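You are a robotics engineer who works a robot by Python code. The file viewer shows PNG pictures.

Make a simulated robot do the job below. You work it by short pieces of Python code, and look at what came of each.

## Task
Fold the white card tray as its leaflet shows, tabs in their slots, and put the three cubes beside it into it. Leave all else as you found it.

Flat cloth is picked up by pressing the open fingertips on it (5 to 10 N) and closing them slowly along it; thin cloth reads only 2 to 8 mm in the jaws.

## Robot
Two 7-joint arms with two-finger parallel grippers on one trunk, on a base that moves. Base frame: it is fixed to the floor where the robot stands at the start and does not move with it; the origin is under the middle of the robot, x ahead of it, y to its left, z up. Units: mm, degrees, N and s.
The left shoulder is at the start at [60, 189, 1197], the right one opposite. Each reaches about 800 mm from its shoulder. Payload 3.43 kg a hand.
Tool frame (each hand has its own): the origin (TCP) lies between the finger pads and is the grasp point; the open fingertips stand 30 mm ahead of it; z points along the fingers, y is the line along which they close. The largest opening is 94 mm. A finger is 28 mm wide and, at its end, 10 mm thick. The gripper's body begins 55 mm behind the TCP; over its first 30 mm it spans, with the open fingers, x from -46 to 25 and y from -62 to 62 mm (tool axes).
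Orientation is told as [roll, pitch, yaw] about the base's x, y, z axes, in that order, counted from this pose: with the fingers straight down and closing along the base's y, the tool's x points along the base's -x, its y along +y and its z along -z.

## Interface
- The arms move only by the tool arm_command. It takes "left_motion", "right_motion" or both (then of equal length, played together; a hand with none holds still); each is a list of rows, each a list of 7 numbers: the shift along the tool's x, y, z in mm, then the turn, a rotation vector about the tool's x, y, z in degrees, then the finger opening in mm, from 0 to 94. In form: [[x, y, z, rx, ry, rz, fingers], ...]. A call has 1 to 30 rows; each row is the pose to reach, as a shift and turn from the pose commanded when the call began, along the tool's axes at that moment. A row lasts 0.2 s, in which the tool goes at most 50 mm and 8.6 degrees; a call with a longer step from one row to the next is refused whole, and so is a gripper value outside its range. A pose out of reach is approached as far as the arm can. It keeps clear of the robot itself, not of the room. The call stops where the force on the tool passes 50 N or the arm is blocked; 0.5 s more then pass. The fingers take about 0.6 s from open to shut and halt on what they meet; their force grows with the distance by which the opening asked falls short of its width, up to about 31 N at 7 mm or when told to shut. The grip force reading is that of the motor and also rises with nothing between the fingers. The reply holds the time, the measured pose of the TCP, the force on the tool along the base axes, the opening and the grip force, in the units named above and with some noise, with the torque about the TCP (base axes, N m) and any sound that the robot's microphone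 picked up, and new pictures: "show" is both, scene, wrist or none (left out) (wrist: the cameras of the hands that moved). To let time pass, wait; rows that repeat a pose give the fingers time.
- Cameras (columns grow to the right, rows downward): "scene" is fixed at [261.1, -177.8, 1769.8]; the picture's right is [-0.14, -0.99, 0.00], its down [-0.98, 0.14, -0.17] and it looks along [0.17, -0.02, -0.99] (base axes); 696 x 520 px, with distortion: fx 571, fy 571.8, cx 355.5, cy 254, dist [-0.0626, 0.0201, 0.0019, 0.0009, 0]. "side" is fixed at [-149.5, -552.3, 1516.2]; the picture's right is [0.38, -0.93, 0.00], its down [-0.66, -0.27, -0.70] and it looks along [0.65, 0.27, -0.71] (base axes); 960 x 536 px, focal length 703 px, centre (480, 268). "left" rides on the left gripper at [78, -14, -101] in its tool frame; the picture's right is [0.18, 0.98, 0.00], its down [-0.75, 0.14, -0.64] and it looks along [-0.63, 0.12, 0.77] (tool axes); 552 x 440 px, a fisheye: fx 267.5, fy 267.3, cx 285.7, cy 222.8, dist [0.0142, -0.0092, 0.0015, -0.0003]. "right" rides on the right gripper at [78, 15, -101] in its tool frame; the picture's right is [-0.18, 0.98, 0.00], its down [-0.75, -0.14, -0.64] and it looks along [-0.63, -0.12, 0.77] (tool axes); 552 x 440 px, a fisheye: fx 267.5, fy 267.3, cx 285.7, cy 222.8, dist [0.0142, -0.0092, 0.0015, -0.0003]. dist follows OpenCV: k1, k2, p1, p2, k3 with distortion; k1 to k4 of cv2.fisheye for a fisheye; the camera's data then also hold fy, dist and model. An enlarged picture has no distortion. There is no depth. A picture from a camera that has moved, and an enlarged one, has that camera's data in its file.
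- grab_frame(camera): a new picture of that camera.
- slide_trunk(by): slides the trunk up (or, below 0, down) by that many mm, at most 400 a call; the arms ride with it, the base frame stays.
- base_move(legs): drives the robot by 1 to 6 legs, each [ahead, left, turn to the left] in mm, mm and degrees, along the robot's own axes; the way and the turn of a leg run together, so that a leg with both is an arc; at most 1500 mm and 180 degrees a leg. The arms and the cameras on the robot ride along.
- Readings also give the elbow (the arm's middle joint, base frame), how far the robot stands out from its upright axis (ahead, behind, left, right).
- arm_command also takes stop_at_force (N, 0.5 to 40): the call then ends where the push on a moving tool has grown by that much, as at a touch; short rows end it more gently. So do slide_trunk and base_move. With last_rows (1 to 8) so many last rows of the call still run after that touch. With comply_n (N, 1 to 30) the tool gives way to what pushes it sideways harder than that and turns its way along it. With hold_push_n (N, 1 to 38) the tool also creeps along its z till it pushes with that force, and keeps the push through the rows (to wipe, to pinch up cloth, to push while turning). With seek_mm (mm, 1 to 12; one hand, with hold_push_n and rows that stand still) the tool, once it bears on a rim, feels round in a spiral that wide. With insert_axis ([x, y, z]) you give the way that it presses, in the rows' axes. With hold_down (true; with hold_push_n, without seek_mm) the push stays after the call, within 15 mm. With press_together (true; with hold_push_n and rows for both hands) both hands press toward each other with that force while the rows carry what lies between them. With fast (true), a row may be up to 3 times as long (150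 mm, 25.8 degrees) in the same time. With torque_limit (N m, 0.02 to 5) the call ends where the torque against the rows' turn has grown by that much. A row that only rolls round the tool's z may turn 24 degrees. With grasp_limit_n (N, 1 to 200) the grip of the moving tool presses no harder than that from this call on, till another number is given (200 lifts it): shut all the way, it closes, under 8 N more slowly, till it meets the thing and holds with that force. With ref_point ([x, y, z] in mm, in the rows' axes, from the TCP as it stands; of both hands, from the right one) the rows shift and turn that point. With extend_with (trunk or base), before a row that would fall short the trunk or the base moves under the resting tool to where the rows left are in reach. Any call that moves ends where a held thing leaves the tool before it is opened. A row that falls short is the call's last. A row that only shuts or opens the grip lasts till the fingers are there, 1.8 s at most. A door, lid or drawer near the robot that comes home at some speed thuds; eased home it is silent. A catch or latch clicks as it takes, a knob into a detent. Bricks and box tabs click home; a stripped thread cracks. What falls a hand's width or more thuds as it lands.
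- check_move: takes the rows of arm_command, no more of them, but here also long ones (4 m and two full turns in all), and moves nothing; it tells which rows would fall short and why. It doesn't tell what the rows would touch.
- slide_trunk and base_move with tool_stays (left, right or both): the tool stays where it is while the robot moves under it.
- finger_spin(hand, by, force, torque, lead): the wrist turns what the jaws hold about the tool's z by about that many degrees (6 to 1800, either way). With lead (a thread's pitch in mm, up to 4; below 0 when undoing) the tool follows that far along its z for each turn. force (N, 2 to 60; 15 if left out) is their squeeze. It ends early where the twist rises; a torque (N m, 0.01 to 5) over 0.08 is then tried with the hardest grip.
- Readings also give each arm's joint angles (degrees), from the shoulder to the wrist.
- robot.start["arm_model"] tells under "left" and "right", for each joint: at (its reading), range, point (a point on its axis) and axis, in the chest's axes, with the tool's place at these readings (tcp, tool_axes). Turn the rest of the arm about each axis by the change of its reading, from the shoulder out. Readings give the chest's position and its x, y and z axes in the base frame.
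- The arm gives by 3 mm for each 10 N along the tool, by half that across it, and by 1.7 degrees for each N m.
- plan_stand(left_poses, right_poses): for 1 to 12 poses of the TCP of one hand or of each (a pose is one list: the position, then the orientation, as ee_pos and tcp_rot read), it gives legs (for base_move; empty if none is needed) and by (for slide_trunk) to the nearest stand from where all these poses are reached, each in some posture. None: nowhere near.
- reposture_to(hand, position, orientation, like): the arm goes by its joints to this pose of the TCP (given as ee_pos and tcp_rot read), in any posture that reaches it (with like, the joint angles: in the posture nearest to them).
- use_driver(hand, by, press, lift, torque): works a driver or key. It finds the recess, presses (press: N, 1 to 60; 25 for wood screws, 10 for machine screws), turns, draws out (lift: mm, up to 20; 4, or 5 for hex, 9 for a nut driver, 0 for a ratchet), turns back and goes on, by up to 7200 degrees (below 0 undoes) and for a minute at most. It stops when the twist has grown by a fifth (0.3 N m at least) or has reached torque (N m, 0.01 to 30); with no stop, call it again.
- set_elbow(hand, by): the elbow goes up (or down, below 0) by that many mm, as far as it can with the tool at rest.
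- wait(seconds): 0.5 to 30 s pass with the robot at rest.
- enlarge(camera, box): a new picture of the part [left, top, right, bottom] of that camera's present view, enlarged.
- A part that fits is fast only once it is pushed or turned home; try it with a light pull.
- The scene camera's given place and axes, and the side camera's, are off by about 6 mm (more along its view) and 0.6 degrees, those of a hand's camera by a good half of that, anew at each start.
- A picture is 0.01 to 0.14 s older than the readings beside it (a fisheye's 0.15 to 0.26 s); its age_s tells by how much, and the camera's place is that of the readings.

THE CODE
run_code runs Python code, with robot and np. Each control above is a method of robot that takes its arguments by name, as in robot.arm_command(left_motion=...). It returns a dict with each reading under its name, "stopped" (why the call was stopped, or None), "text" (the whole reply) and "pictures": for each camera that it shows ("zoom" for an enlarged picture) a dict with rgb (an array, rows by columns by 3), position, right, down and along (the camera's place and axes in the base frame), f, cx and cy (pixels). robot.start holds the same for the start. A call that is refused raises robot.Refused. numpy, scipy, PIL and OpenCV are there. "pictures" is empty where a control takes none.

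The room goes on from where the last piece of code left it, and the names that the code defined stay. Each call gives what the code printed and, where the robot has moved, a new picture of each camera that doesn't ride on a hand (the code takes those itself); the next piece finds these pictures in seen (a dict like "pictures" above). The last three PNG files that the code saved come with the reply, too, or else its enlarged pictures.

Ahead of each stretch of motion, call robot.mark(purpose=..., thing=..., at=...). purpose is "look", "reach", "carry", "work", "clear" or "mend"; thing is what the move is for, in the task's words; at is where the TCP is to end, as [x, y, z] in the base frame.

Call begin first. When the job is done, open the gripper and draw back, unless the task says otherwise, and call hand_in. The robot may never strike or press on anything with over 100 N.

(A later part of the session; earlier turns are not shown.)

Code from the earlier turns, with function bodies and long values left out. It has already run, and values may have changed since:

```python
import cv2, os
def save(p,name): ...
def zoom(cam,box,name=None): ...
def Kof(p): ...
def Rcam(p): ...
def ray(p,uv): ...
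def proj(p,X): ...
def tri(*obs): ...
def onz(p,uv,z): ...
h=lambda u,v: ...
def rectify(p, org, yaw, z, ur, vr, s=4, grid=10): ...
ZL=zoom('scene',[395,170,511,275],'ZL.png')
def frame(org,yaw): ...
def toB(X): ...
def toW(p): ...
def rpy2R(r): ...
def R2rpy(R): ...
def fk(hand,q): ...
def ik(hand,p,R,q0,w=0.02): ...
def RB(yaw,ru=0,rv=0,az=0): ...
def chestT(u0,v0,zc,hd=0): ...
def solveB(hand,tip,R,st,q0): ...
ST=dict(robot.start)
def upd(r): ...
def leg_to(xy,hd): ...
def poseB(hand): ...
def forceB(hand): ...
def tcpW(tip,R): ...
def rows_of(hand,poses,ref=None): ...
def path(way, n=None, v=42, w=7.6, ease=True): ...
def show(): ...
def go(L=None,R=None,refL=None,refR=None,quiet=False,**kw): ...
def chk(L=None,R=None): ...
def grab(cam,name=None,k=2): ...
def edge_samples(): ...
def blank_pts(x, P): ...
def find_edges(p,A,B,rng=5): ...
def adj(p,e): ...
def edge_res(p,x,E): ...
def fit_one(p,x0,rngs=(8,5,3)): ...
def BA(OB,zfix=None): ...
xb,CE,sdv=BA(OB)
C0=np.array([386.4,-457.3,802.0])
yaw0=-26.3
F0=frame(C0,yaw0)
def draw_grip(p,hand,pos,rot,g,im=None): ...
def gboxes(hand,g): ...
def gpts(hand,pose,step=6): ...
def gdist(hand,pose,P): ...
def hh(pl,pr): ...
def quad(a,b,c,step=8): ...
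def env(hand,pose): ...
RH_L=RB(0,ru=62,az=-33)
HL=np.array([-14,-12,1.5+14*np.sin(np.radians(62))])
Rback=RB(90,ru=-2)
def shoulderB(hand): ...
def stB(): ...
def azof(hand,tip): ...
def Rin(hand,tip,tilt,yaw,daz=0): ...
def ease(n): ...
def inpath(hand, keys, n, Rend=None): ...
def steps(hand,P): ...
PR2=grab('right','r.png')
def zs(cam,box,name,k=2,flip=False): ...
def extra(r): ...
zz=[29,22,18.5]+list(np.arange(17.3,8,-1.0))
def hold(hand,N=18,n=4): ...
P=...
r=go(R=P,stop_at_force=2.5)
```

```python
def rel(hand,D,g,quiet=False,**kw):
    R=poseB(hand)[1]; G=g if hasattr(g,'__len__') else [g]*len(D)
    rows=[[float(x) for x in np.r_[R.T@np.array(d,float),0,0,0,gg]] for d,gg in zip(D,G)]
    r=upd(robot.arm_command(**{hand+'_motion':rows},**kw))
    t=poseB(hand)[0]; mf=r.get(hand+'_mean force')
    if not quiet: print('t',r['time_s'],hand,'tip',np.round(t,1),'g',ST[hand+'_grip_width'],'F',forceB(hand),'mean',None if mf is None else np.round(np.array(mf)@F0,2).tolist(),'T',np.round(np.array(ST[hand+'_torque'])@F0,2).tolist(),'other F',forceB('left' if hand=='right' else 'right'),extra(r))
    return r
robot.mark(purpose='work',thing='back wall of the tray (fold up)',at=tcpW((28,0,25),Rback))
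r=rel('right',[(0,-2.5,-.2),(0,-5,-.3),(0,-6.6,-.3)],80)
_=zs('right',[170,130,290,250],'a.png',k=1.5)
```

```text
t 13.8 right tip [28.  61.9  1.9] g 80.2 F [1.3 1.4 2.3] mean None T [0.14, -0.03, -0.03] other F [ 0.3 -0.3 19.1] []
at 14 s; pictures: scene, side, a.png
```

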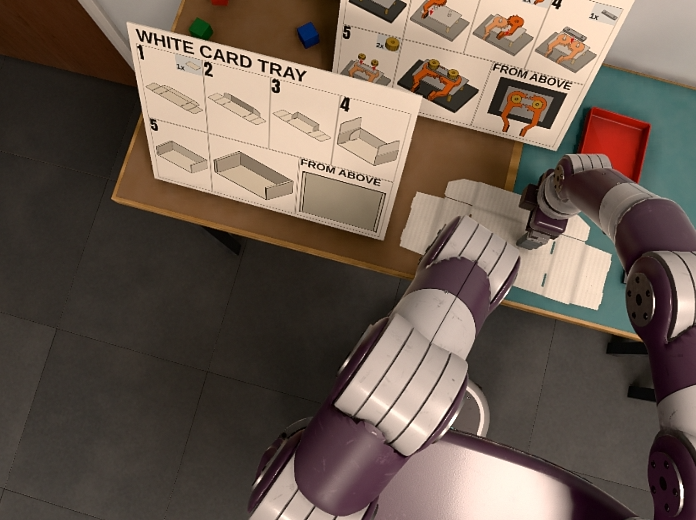

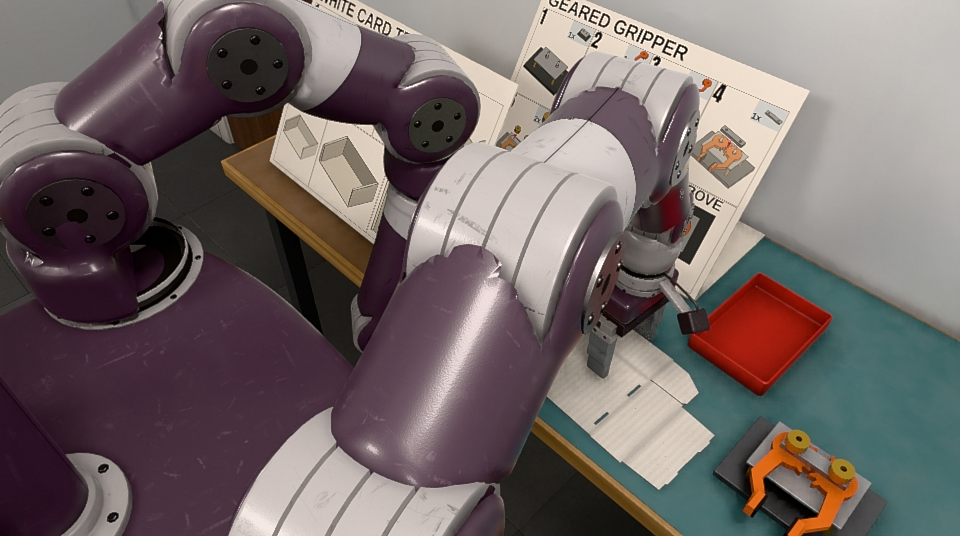

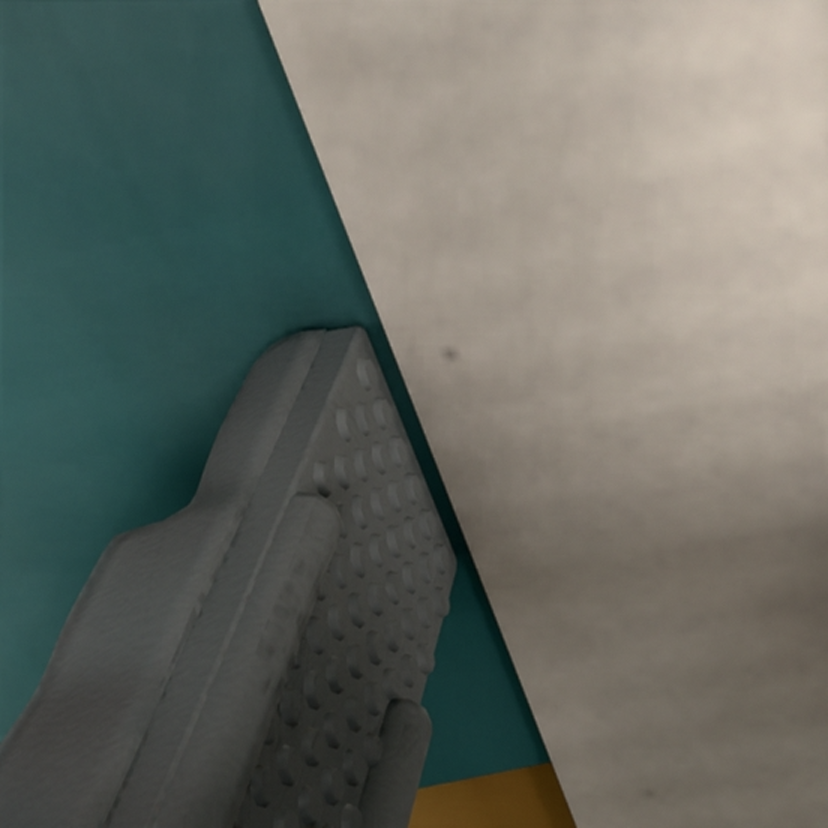

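```python
r=rel('right',[(0,-1.8,0.1),(0,-3.0,0.2)],80)
_=zs('right',[170,130,290,250],'a.png',k=1.5)
```

```text
t 14.4 right tip [27.4 60.5  2.5] g 81.5 F [0.7 7.2 0.6] mean None T [0.27, -0.01, -0.03] other F [ 0.8 -0.4 19.1] []
at 14 s; pictures: scene, side, a.png
```

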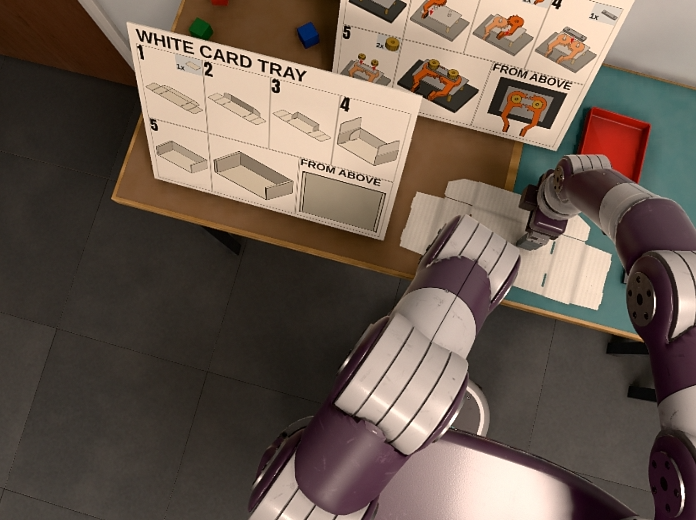

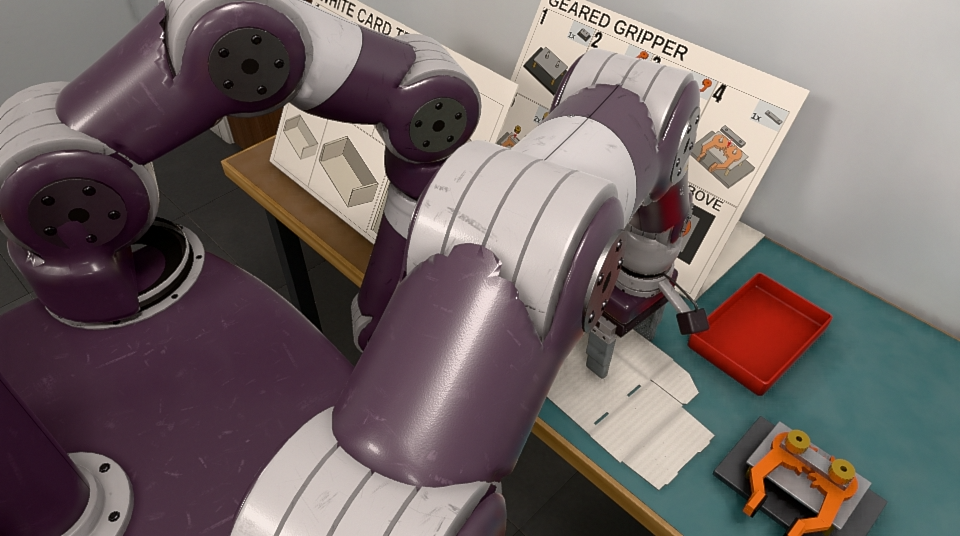

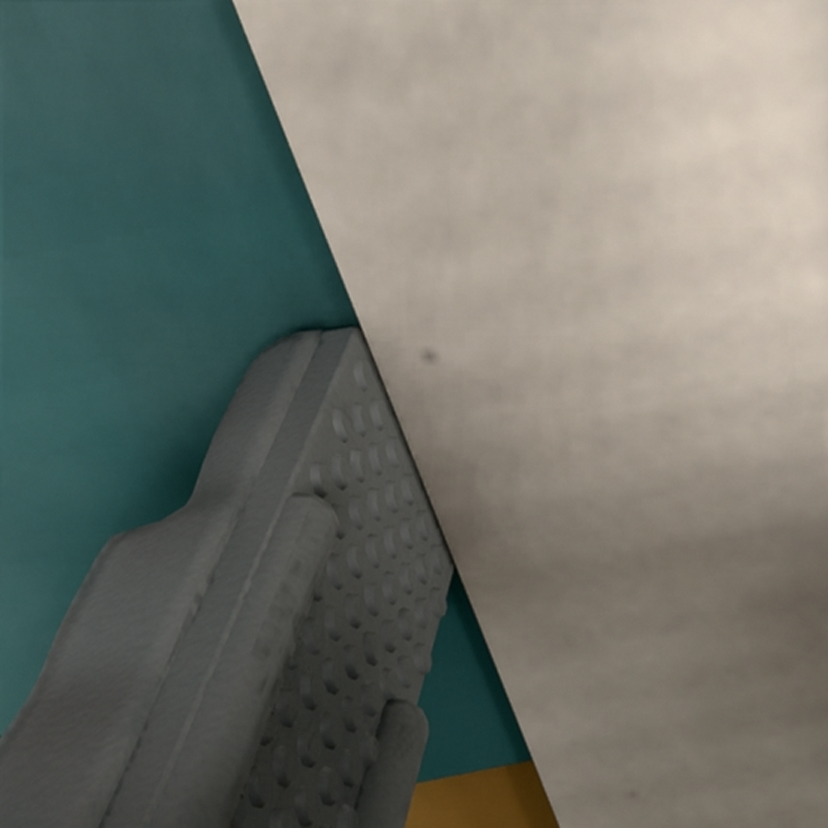

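```python
def arcb(th,R=47,d=1.0):
    a=np.radians(th); return np.array([0,R*np.cos(a)+d*np.sin(a),R*np.sin(a)-d*np.cos(a)])
r=rel('right',[arcb(t)-arcb(0) for t in (3,8,14,21,28)],80)
_=grab('right','r.png',k=1.5); p=grab('left'); save(cv2.resize(p['rgb'][::-1,::-1],None,fx=1.5,fy=1.5),'lf.png')
```

```text
t 15.9 right tip [27.6 53.6 24.2] g 80.2 F [-0.5  0.8  0.5] mean None T [-0.0, 0.01, 0.03] other F [ 0.4 -0.3 18. ] []
at 16 s; pictures: scene, side, r.png, lf.png
```

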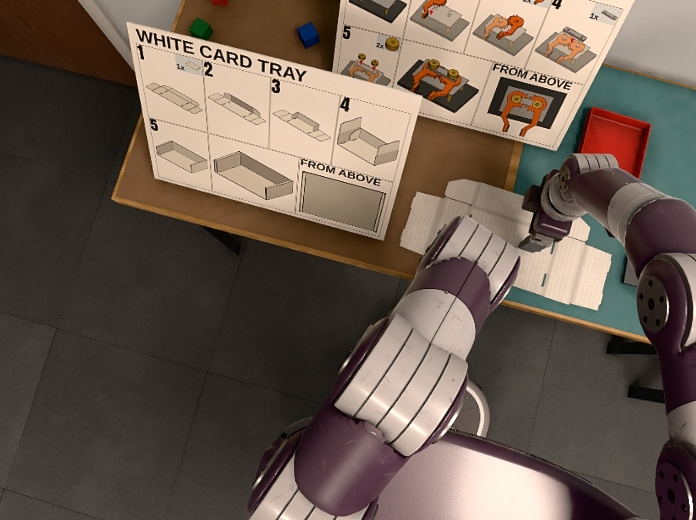

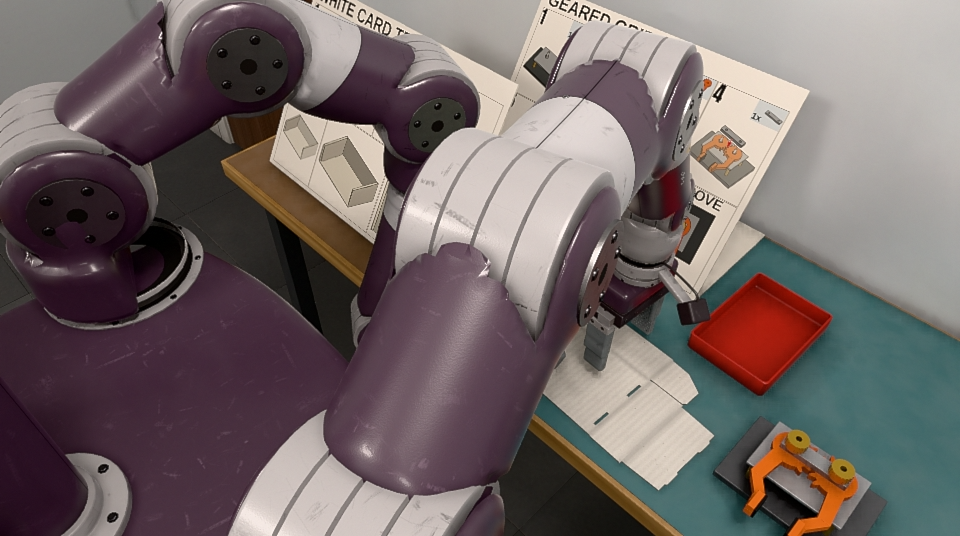

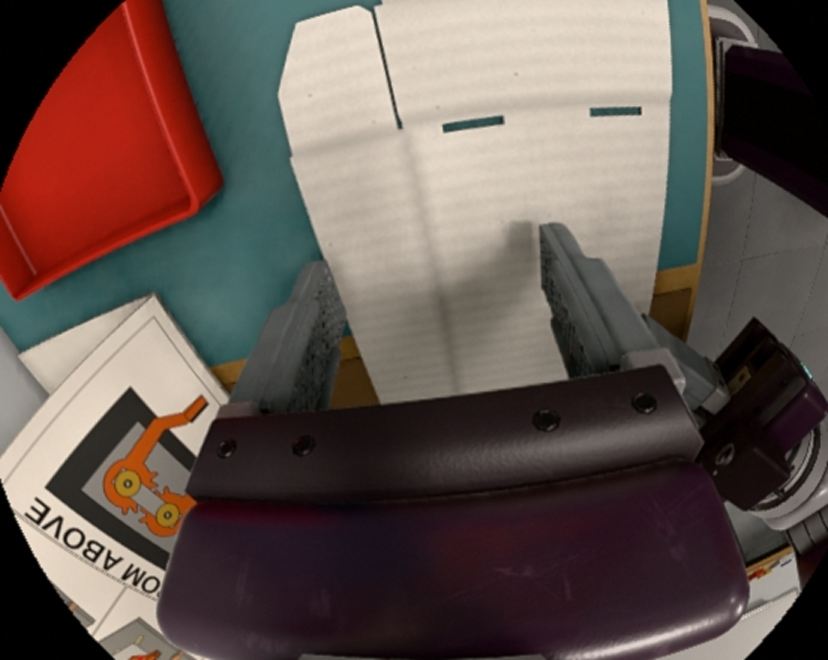

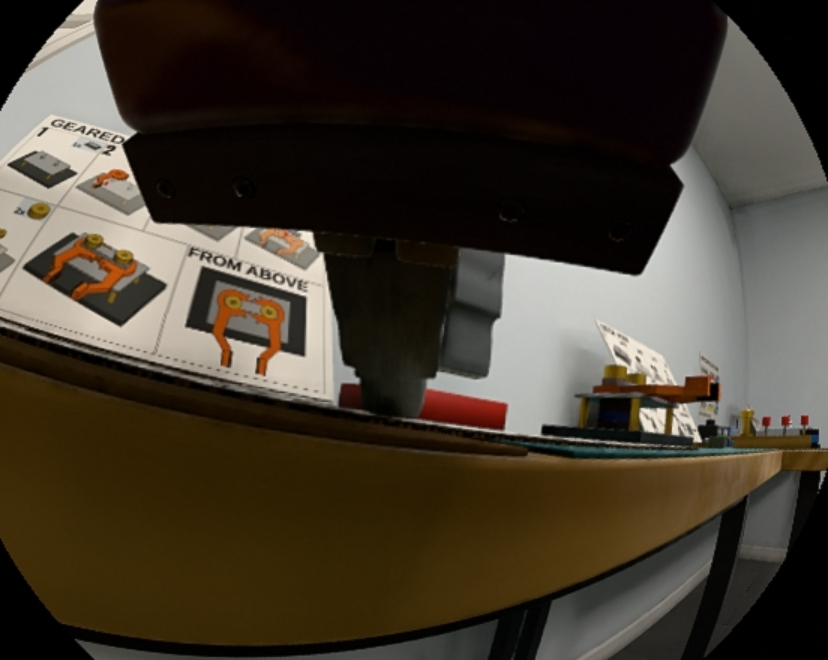

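```python
PR4=grab('right')
a=rectify(adj(PR4,CE['right']),C0,yaw0,803.4,(-40,140),(-70,120),s=4); b=rectify(adj(PR2,CE['right']),C0,yaw0,803.4,(-40,140),(-70,120),s=4)
save(np.hstack([b,a]),'rect.png')
_=zs('left',[300,120,480,264],'b.png',flip=True)
ZL2=zoom('scene',[395,170,511,275]); save(np.hstack([ZL2['rgb'],np.clip(128+2*(ZL2['rgb'].astype(int)-ZL['rgb']),0,255).astype(np.uint8)]),'c.png')
```

```text
at 16 s; pictures: rect.png, b.png, c.png
```

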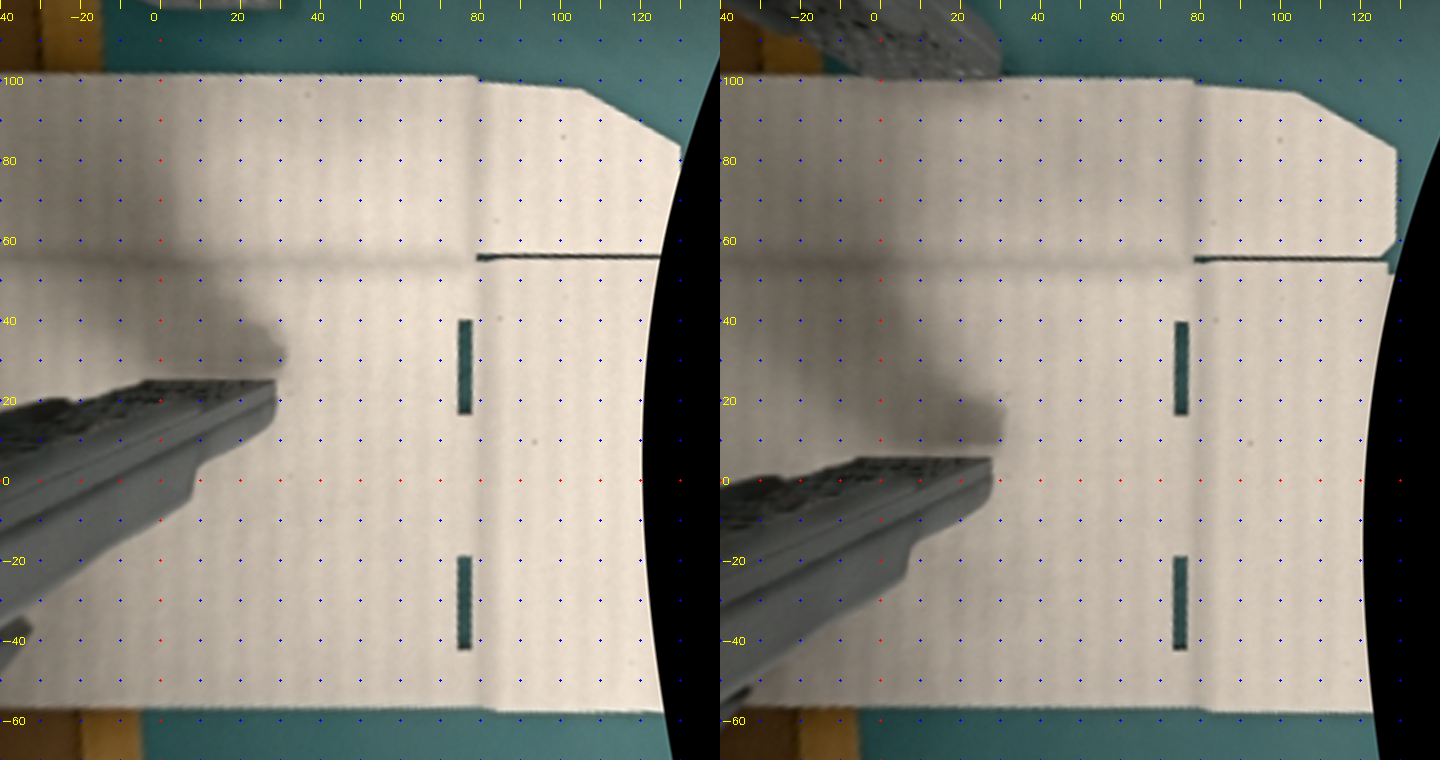

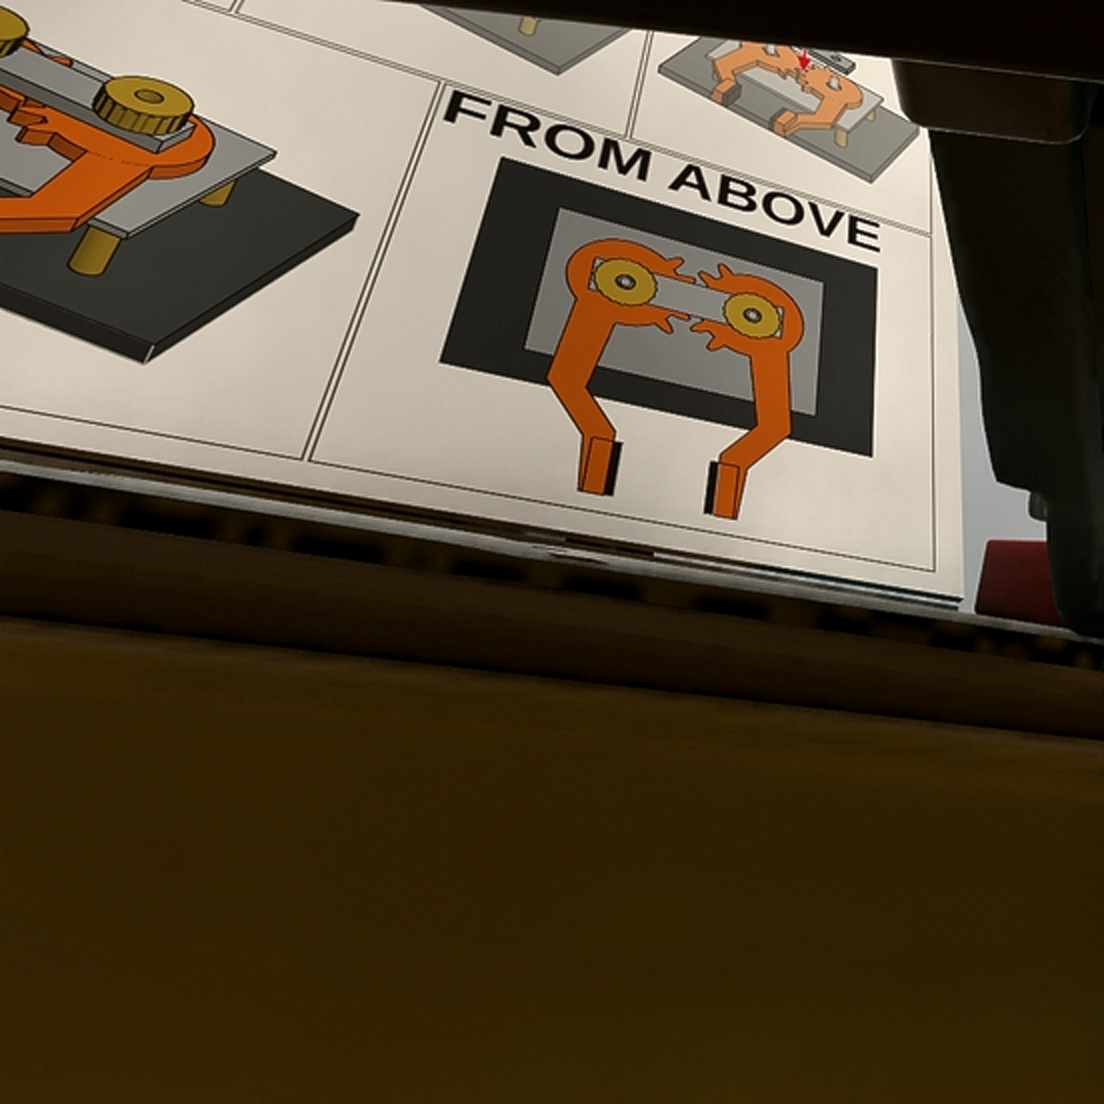

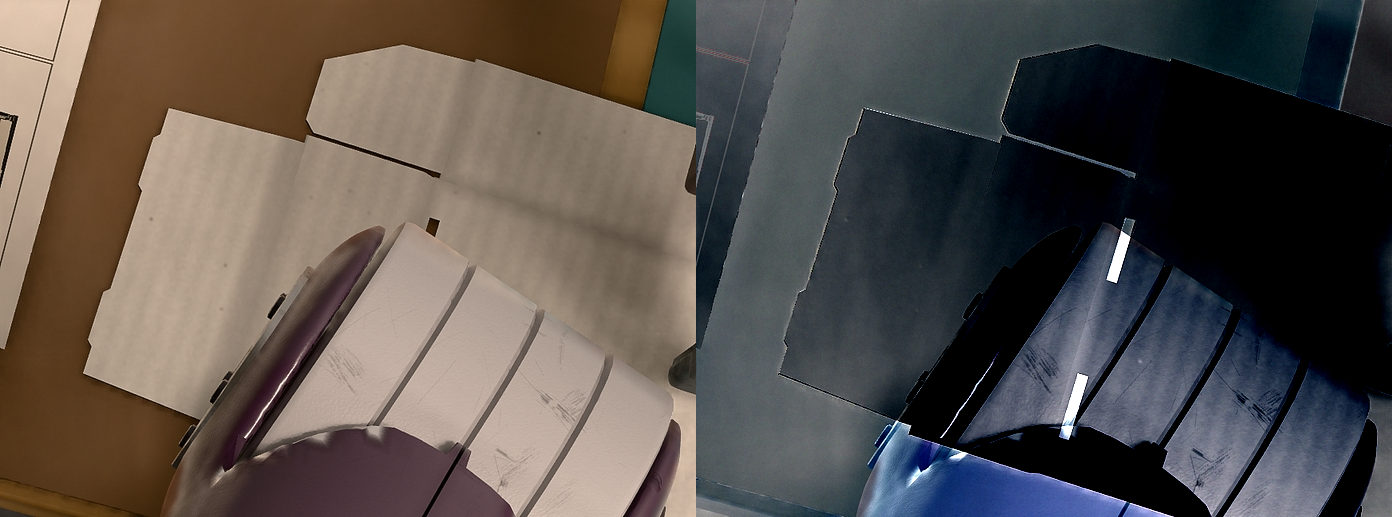

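```python
robot.mark(purpose='mend',thing='back wall of the tray (catch its edge again)',at=tcpW((28,59,1),Rback))
cur=np.array([0,58.2,2.3])+arcb(28)-arcb(0)
r=rel('right',[np.array(p)-cur for p in [(0,58,19),(0,62.5,10),(0,63.5,4),(0,63,1.6),(0,61,1.2),(0,58.8,0.9)]],80)
show()
_=zs('right',[170,130,290,250],'a.png',k=1.5); _=zs('left',[220,110,350,214],'b.png',flip=True)
```

```text
t 17.3 right tip [28.2 62.  -0.1] g 80.6 F [1.  3.8 2.3] mean None T [0.24, -0.04, -0.04] other F [ 0.8 -0.9 19.4] []
left tip [-13.32, -10.11, 14.61] z [0.493, 0.747, -0.446] y [-0.835, 0.55, -0.001] g 0.0 gf 24.3 F [ 0.8 -0.9 19.4] q [-16.9, 60.3, 50.6, 89.5, -15.0, -83.1, -5.8] elb [-112.  -130.7  385. ]
right tip [28.22, 61.96, -0.09] z [-0.004, -0.026, -1.0] y [-0.003, -1.0, 0.026] g 80.6 gf 1.6 F [1.  3.8 2.3] q [-19.2, 64.1, 21.3, 61.1, 1.0, 34.9, -71.3] elb [  88.9 -101.3  441.6]
at 17 s; pictures: scene, side, a.png, b.png
```

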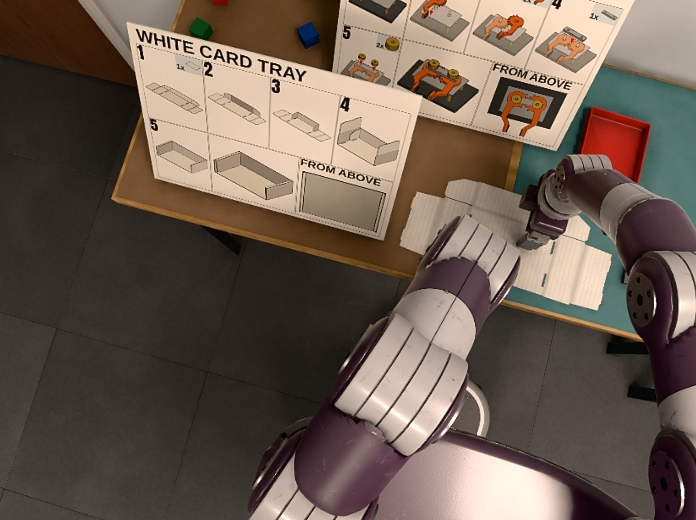

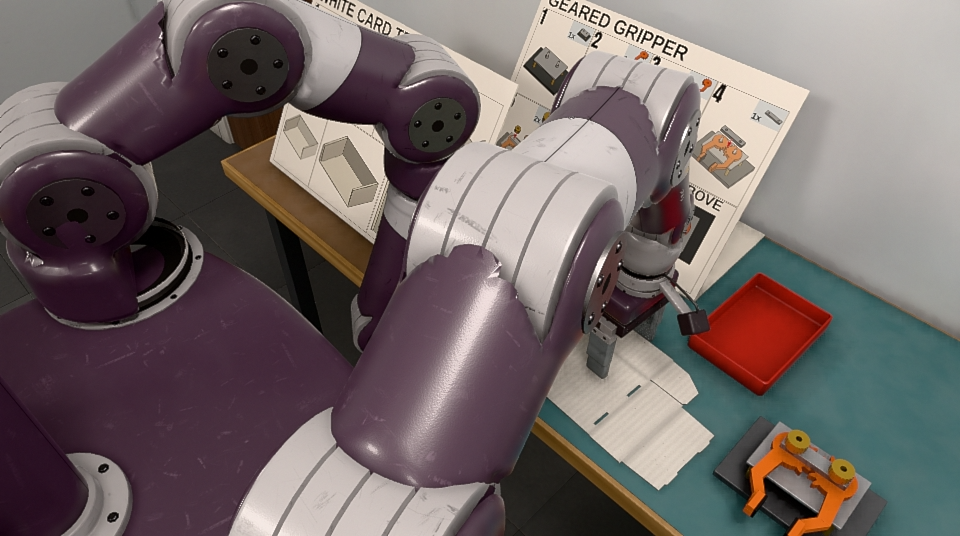

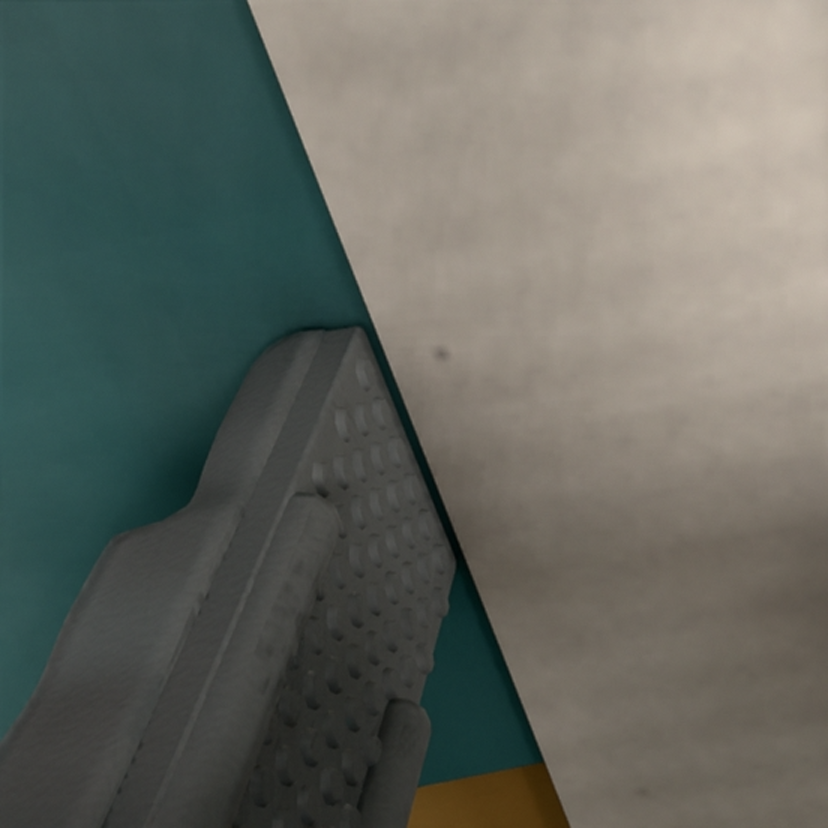

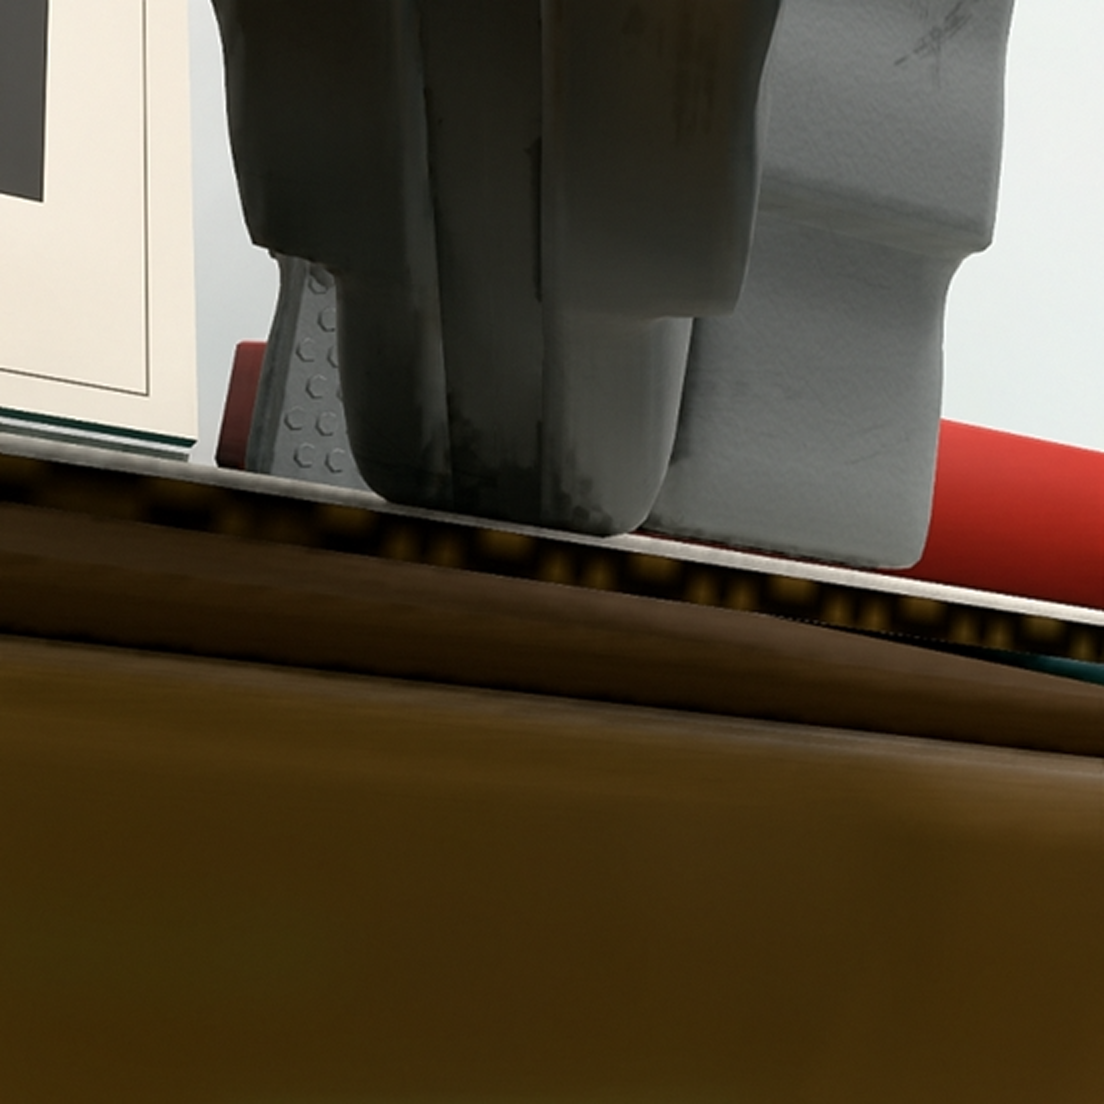

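```python
p0=zoom('right',[170,130,290,250])
r=rel('right',[(0,-1.0,-0.1)],80)
p1=zoom('right',[170,130,290,250])
save(cv2.resize(np.hstack([p0['rgb'][190:420,170:370],p1['rgb'][190:420,170:370]]),None,fx=3.5,fy=3.5,interpolation=cv2.INTER_CUBIC),'a.png')
```

```text
t 17.5 right tip [28.3 61.9 -0.1] g 80.6 F [1.4 4.2 2.7] mean None T [0.27, -0.08, -0.03] other F [ 0.   0.  17.8] []
at 18 s; pictures: scene, side, a.png
```

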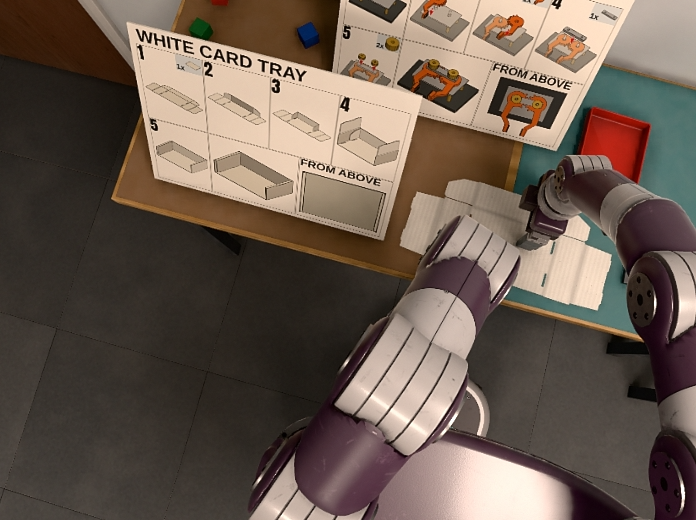

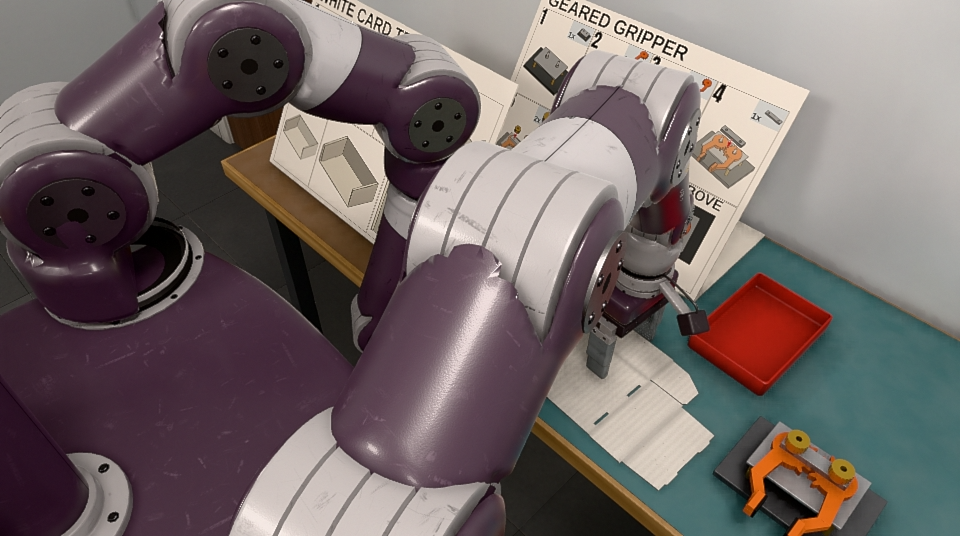

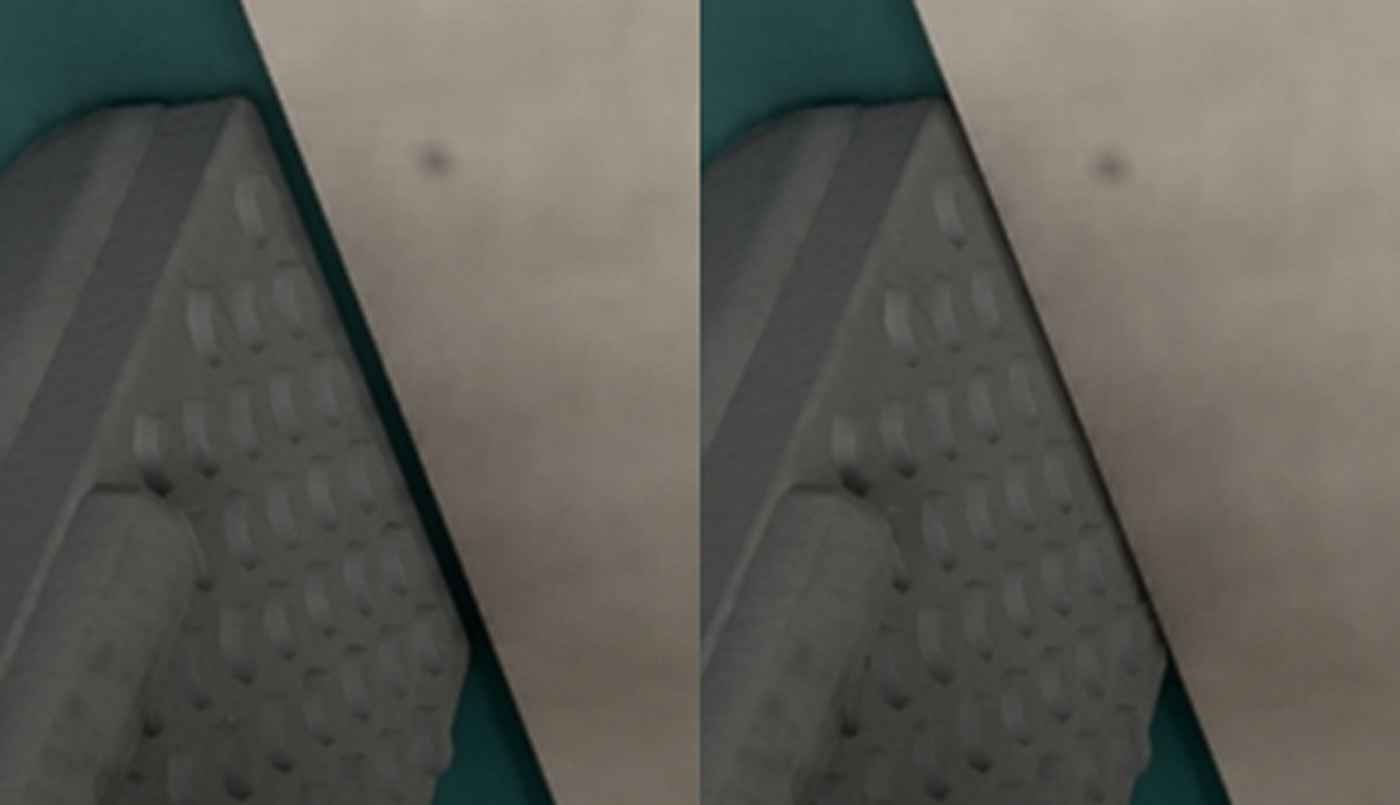

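```python
def settle(hand,s=0.5):
    r=upd(robot.wait(seconds=s)); mf=r.get(hand+'_mean force')
    print('  settled',hand,np.round(poseB(hand)[0],1),'g',ST[hand+'_grip_width'],'F',forceB(hand),'mean',None if mf is None else np.round(np.array(mf)@F0,2).tolist(),'T',np.round(np.array(ST[hand+'_torque'])@F0,2).tolist(),extra(r)); return r
robot.mark(purpose='work',thing='back wall of the tray (fold up)',at=tcpW((28,0,25),Rback))
r=rel('right',[(0,-0.6,0.5),(0,-0.8,2),(0,-0.9,4.5)],80); settle('right')
p1=zoom('right',[170,130,290,250])
save(cv2.resize(p1['rgb'][190:420,170:370],None,fx=3.5,fy=3.5,interpolation=cv2.INTER_CUBIC),'a.png'); _=zs('left',[220,110,350,214],'b.png',flip=True,k=1.5)
```

```text
t 18.4 right tip [28.1 59.6  6. ] g 81.0 F [ 0.7  6.7 -0.7] mean None T [0.21, -0.09, -0.05] other F [ 0.3 -0.4 18.6] []
  settled right [28.  59.6  6. ] g 81.0 F [ 0.9  6.8 -0.7] mean [0.9, 7.33, -0.44] T [0.21, -0.04, -0.03] []
at 19 s; pictures: scene, side, a.png, b.png
```

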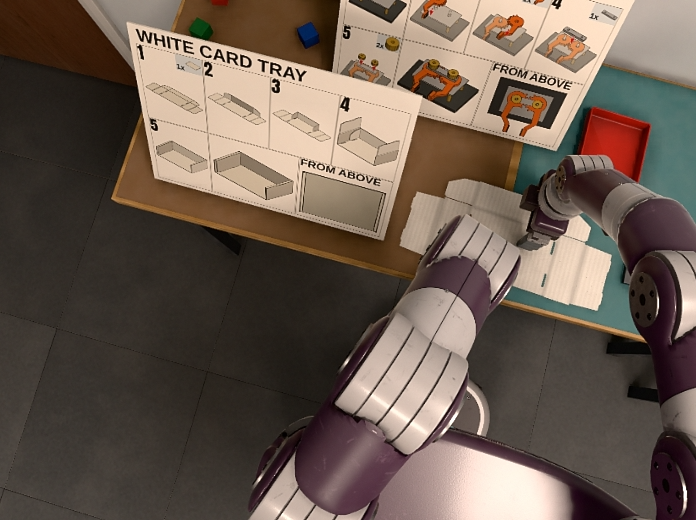

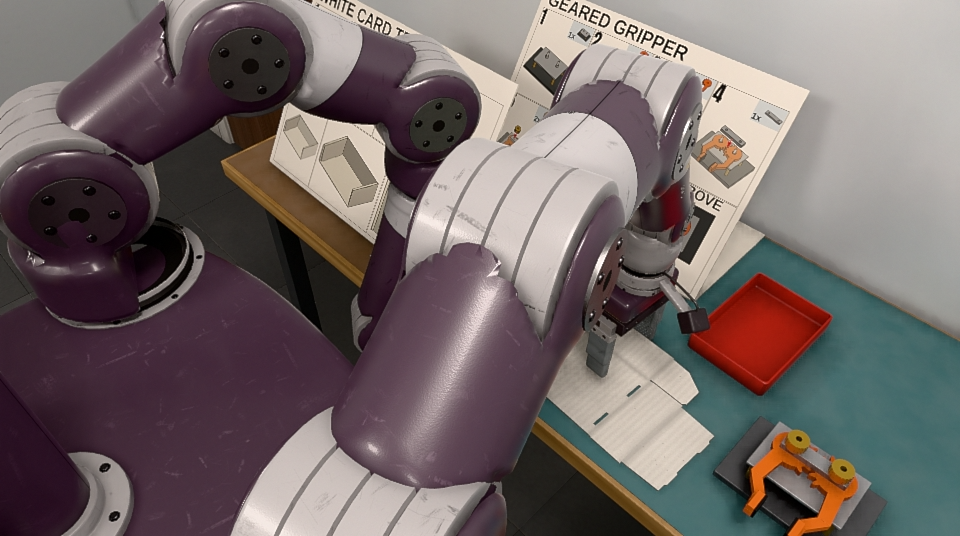

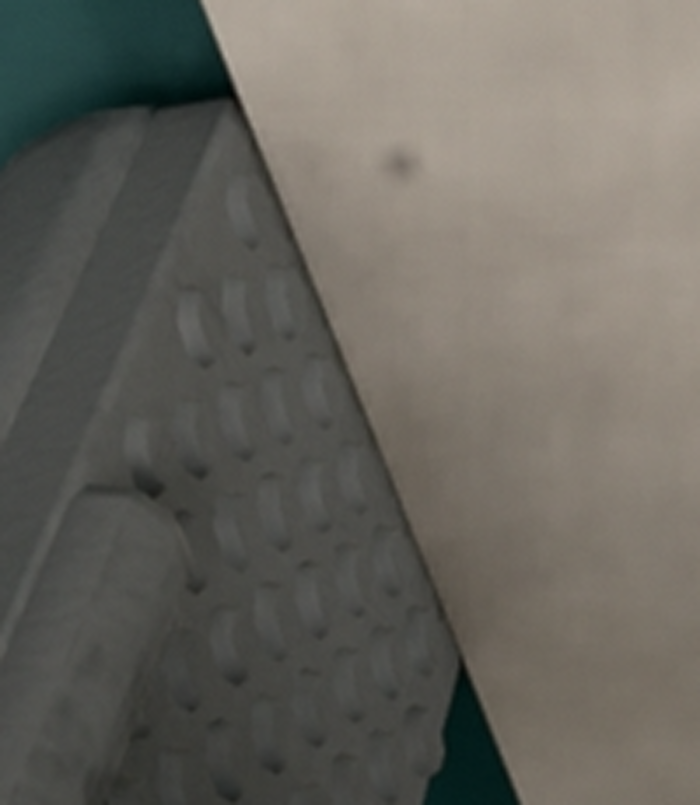

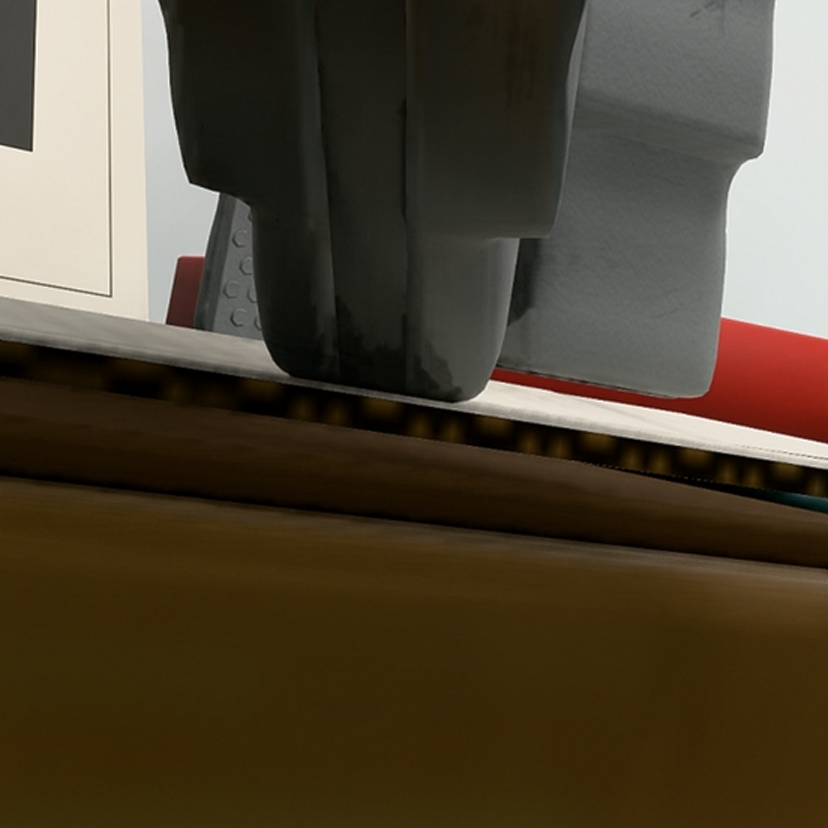

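```python
th=5.0; log=[]
def step_back(ths,Fr=8.5):
    global th
    F=forceB('right'); a=np.radians(th); fr=F[1]*np.cos(a)+F[2]*np.sin(a)
    dr=np.clip((fr-Fr)*0.25,-0.8,0.8); a2=np.radians(ths[-1])
    D=[arcb(t)-arcb(th)+dr*np.array([0,np.cos(a2),np.sin(a2)]) for t in ths]
    rel('right',D,80); th=ths[-1]
    F=forceB('right'); fr=F[1]*np.cos(a2)+F[2]*np.sin(a2); fp=F[1]*np.sin(a2)-F[2]*np.cos(a2); print('   th',th,'radial',round(fr,1),'perp',round(fp,1)); return fr
for ths in ([8,12],[16,21],[26,32]):
    if step_back(ths)<2: break
p1=zoom('right',[170,130,290,250])
save(cv2.resize(p1['rgb'][190:420,170:370],None,fx=3.5,fy=3.5,interpolation=cv2.INTER_CUBIC),'a.png'); _=zs('left',[150,60,450,300],'b.png',flip=True,k=1.5)
```

```text
t 19.8 right tip [28.3 55.3 10.7] g 80.0 F [ 0.7 -0.8 -0.5] mean None T [-0.01, -0.05, 0.01] other F [ 0.2 -0.6 18. ] []
   th 12 radial -0.9 perp 0.3
at 20 s; pictures: scene, side, a.png, b.png
```

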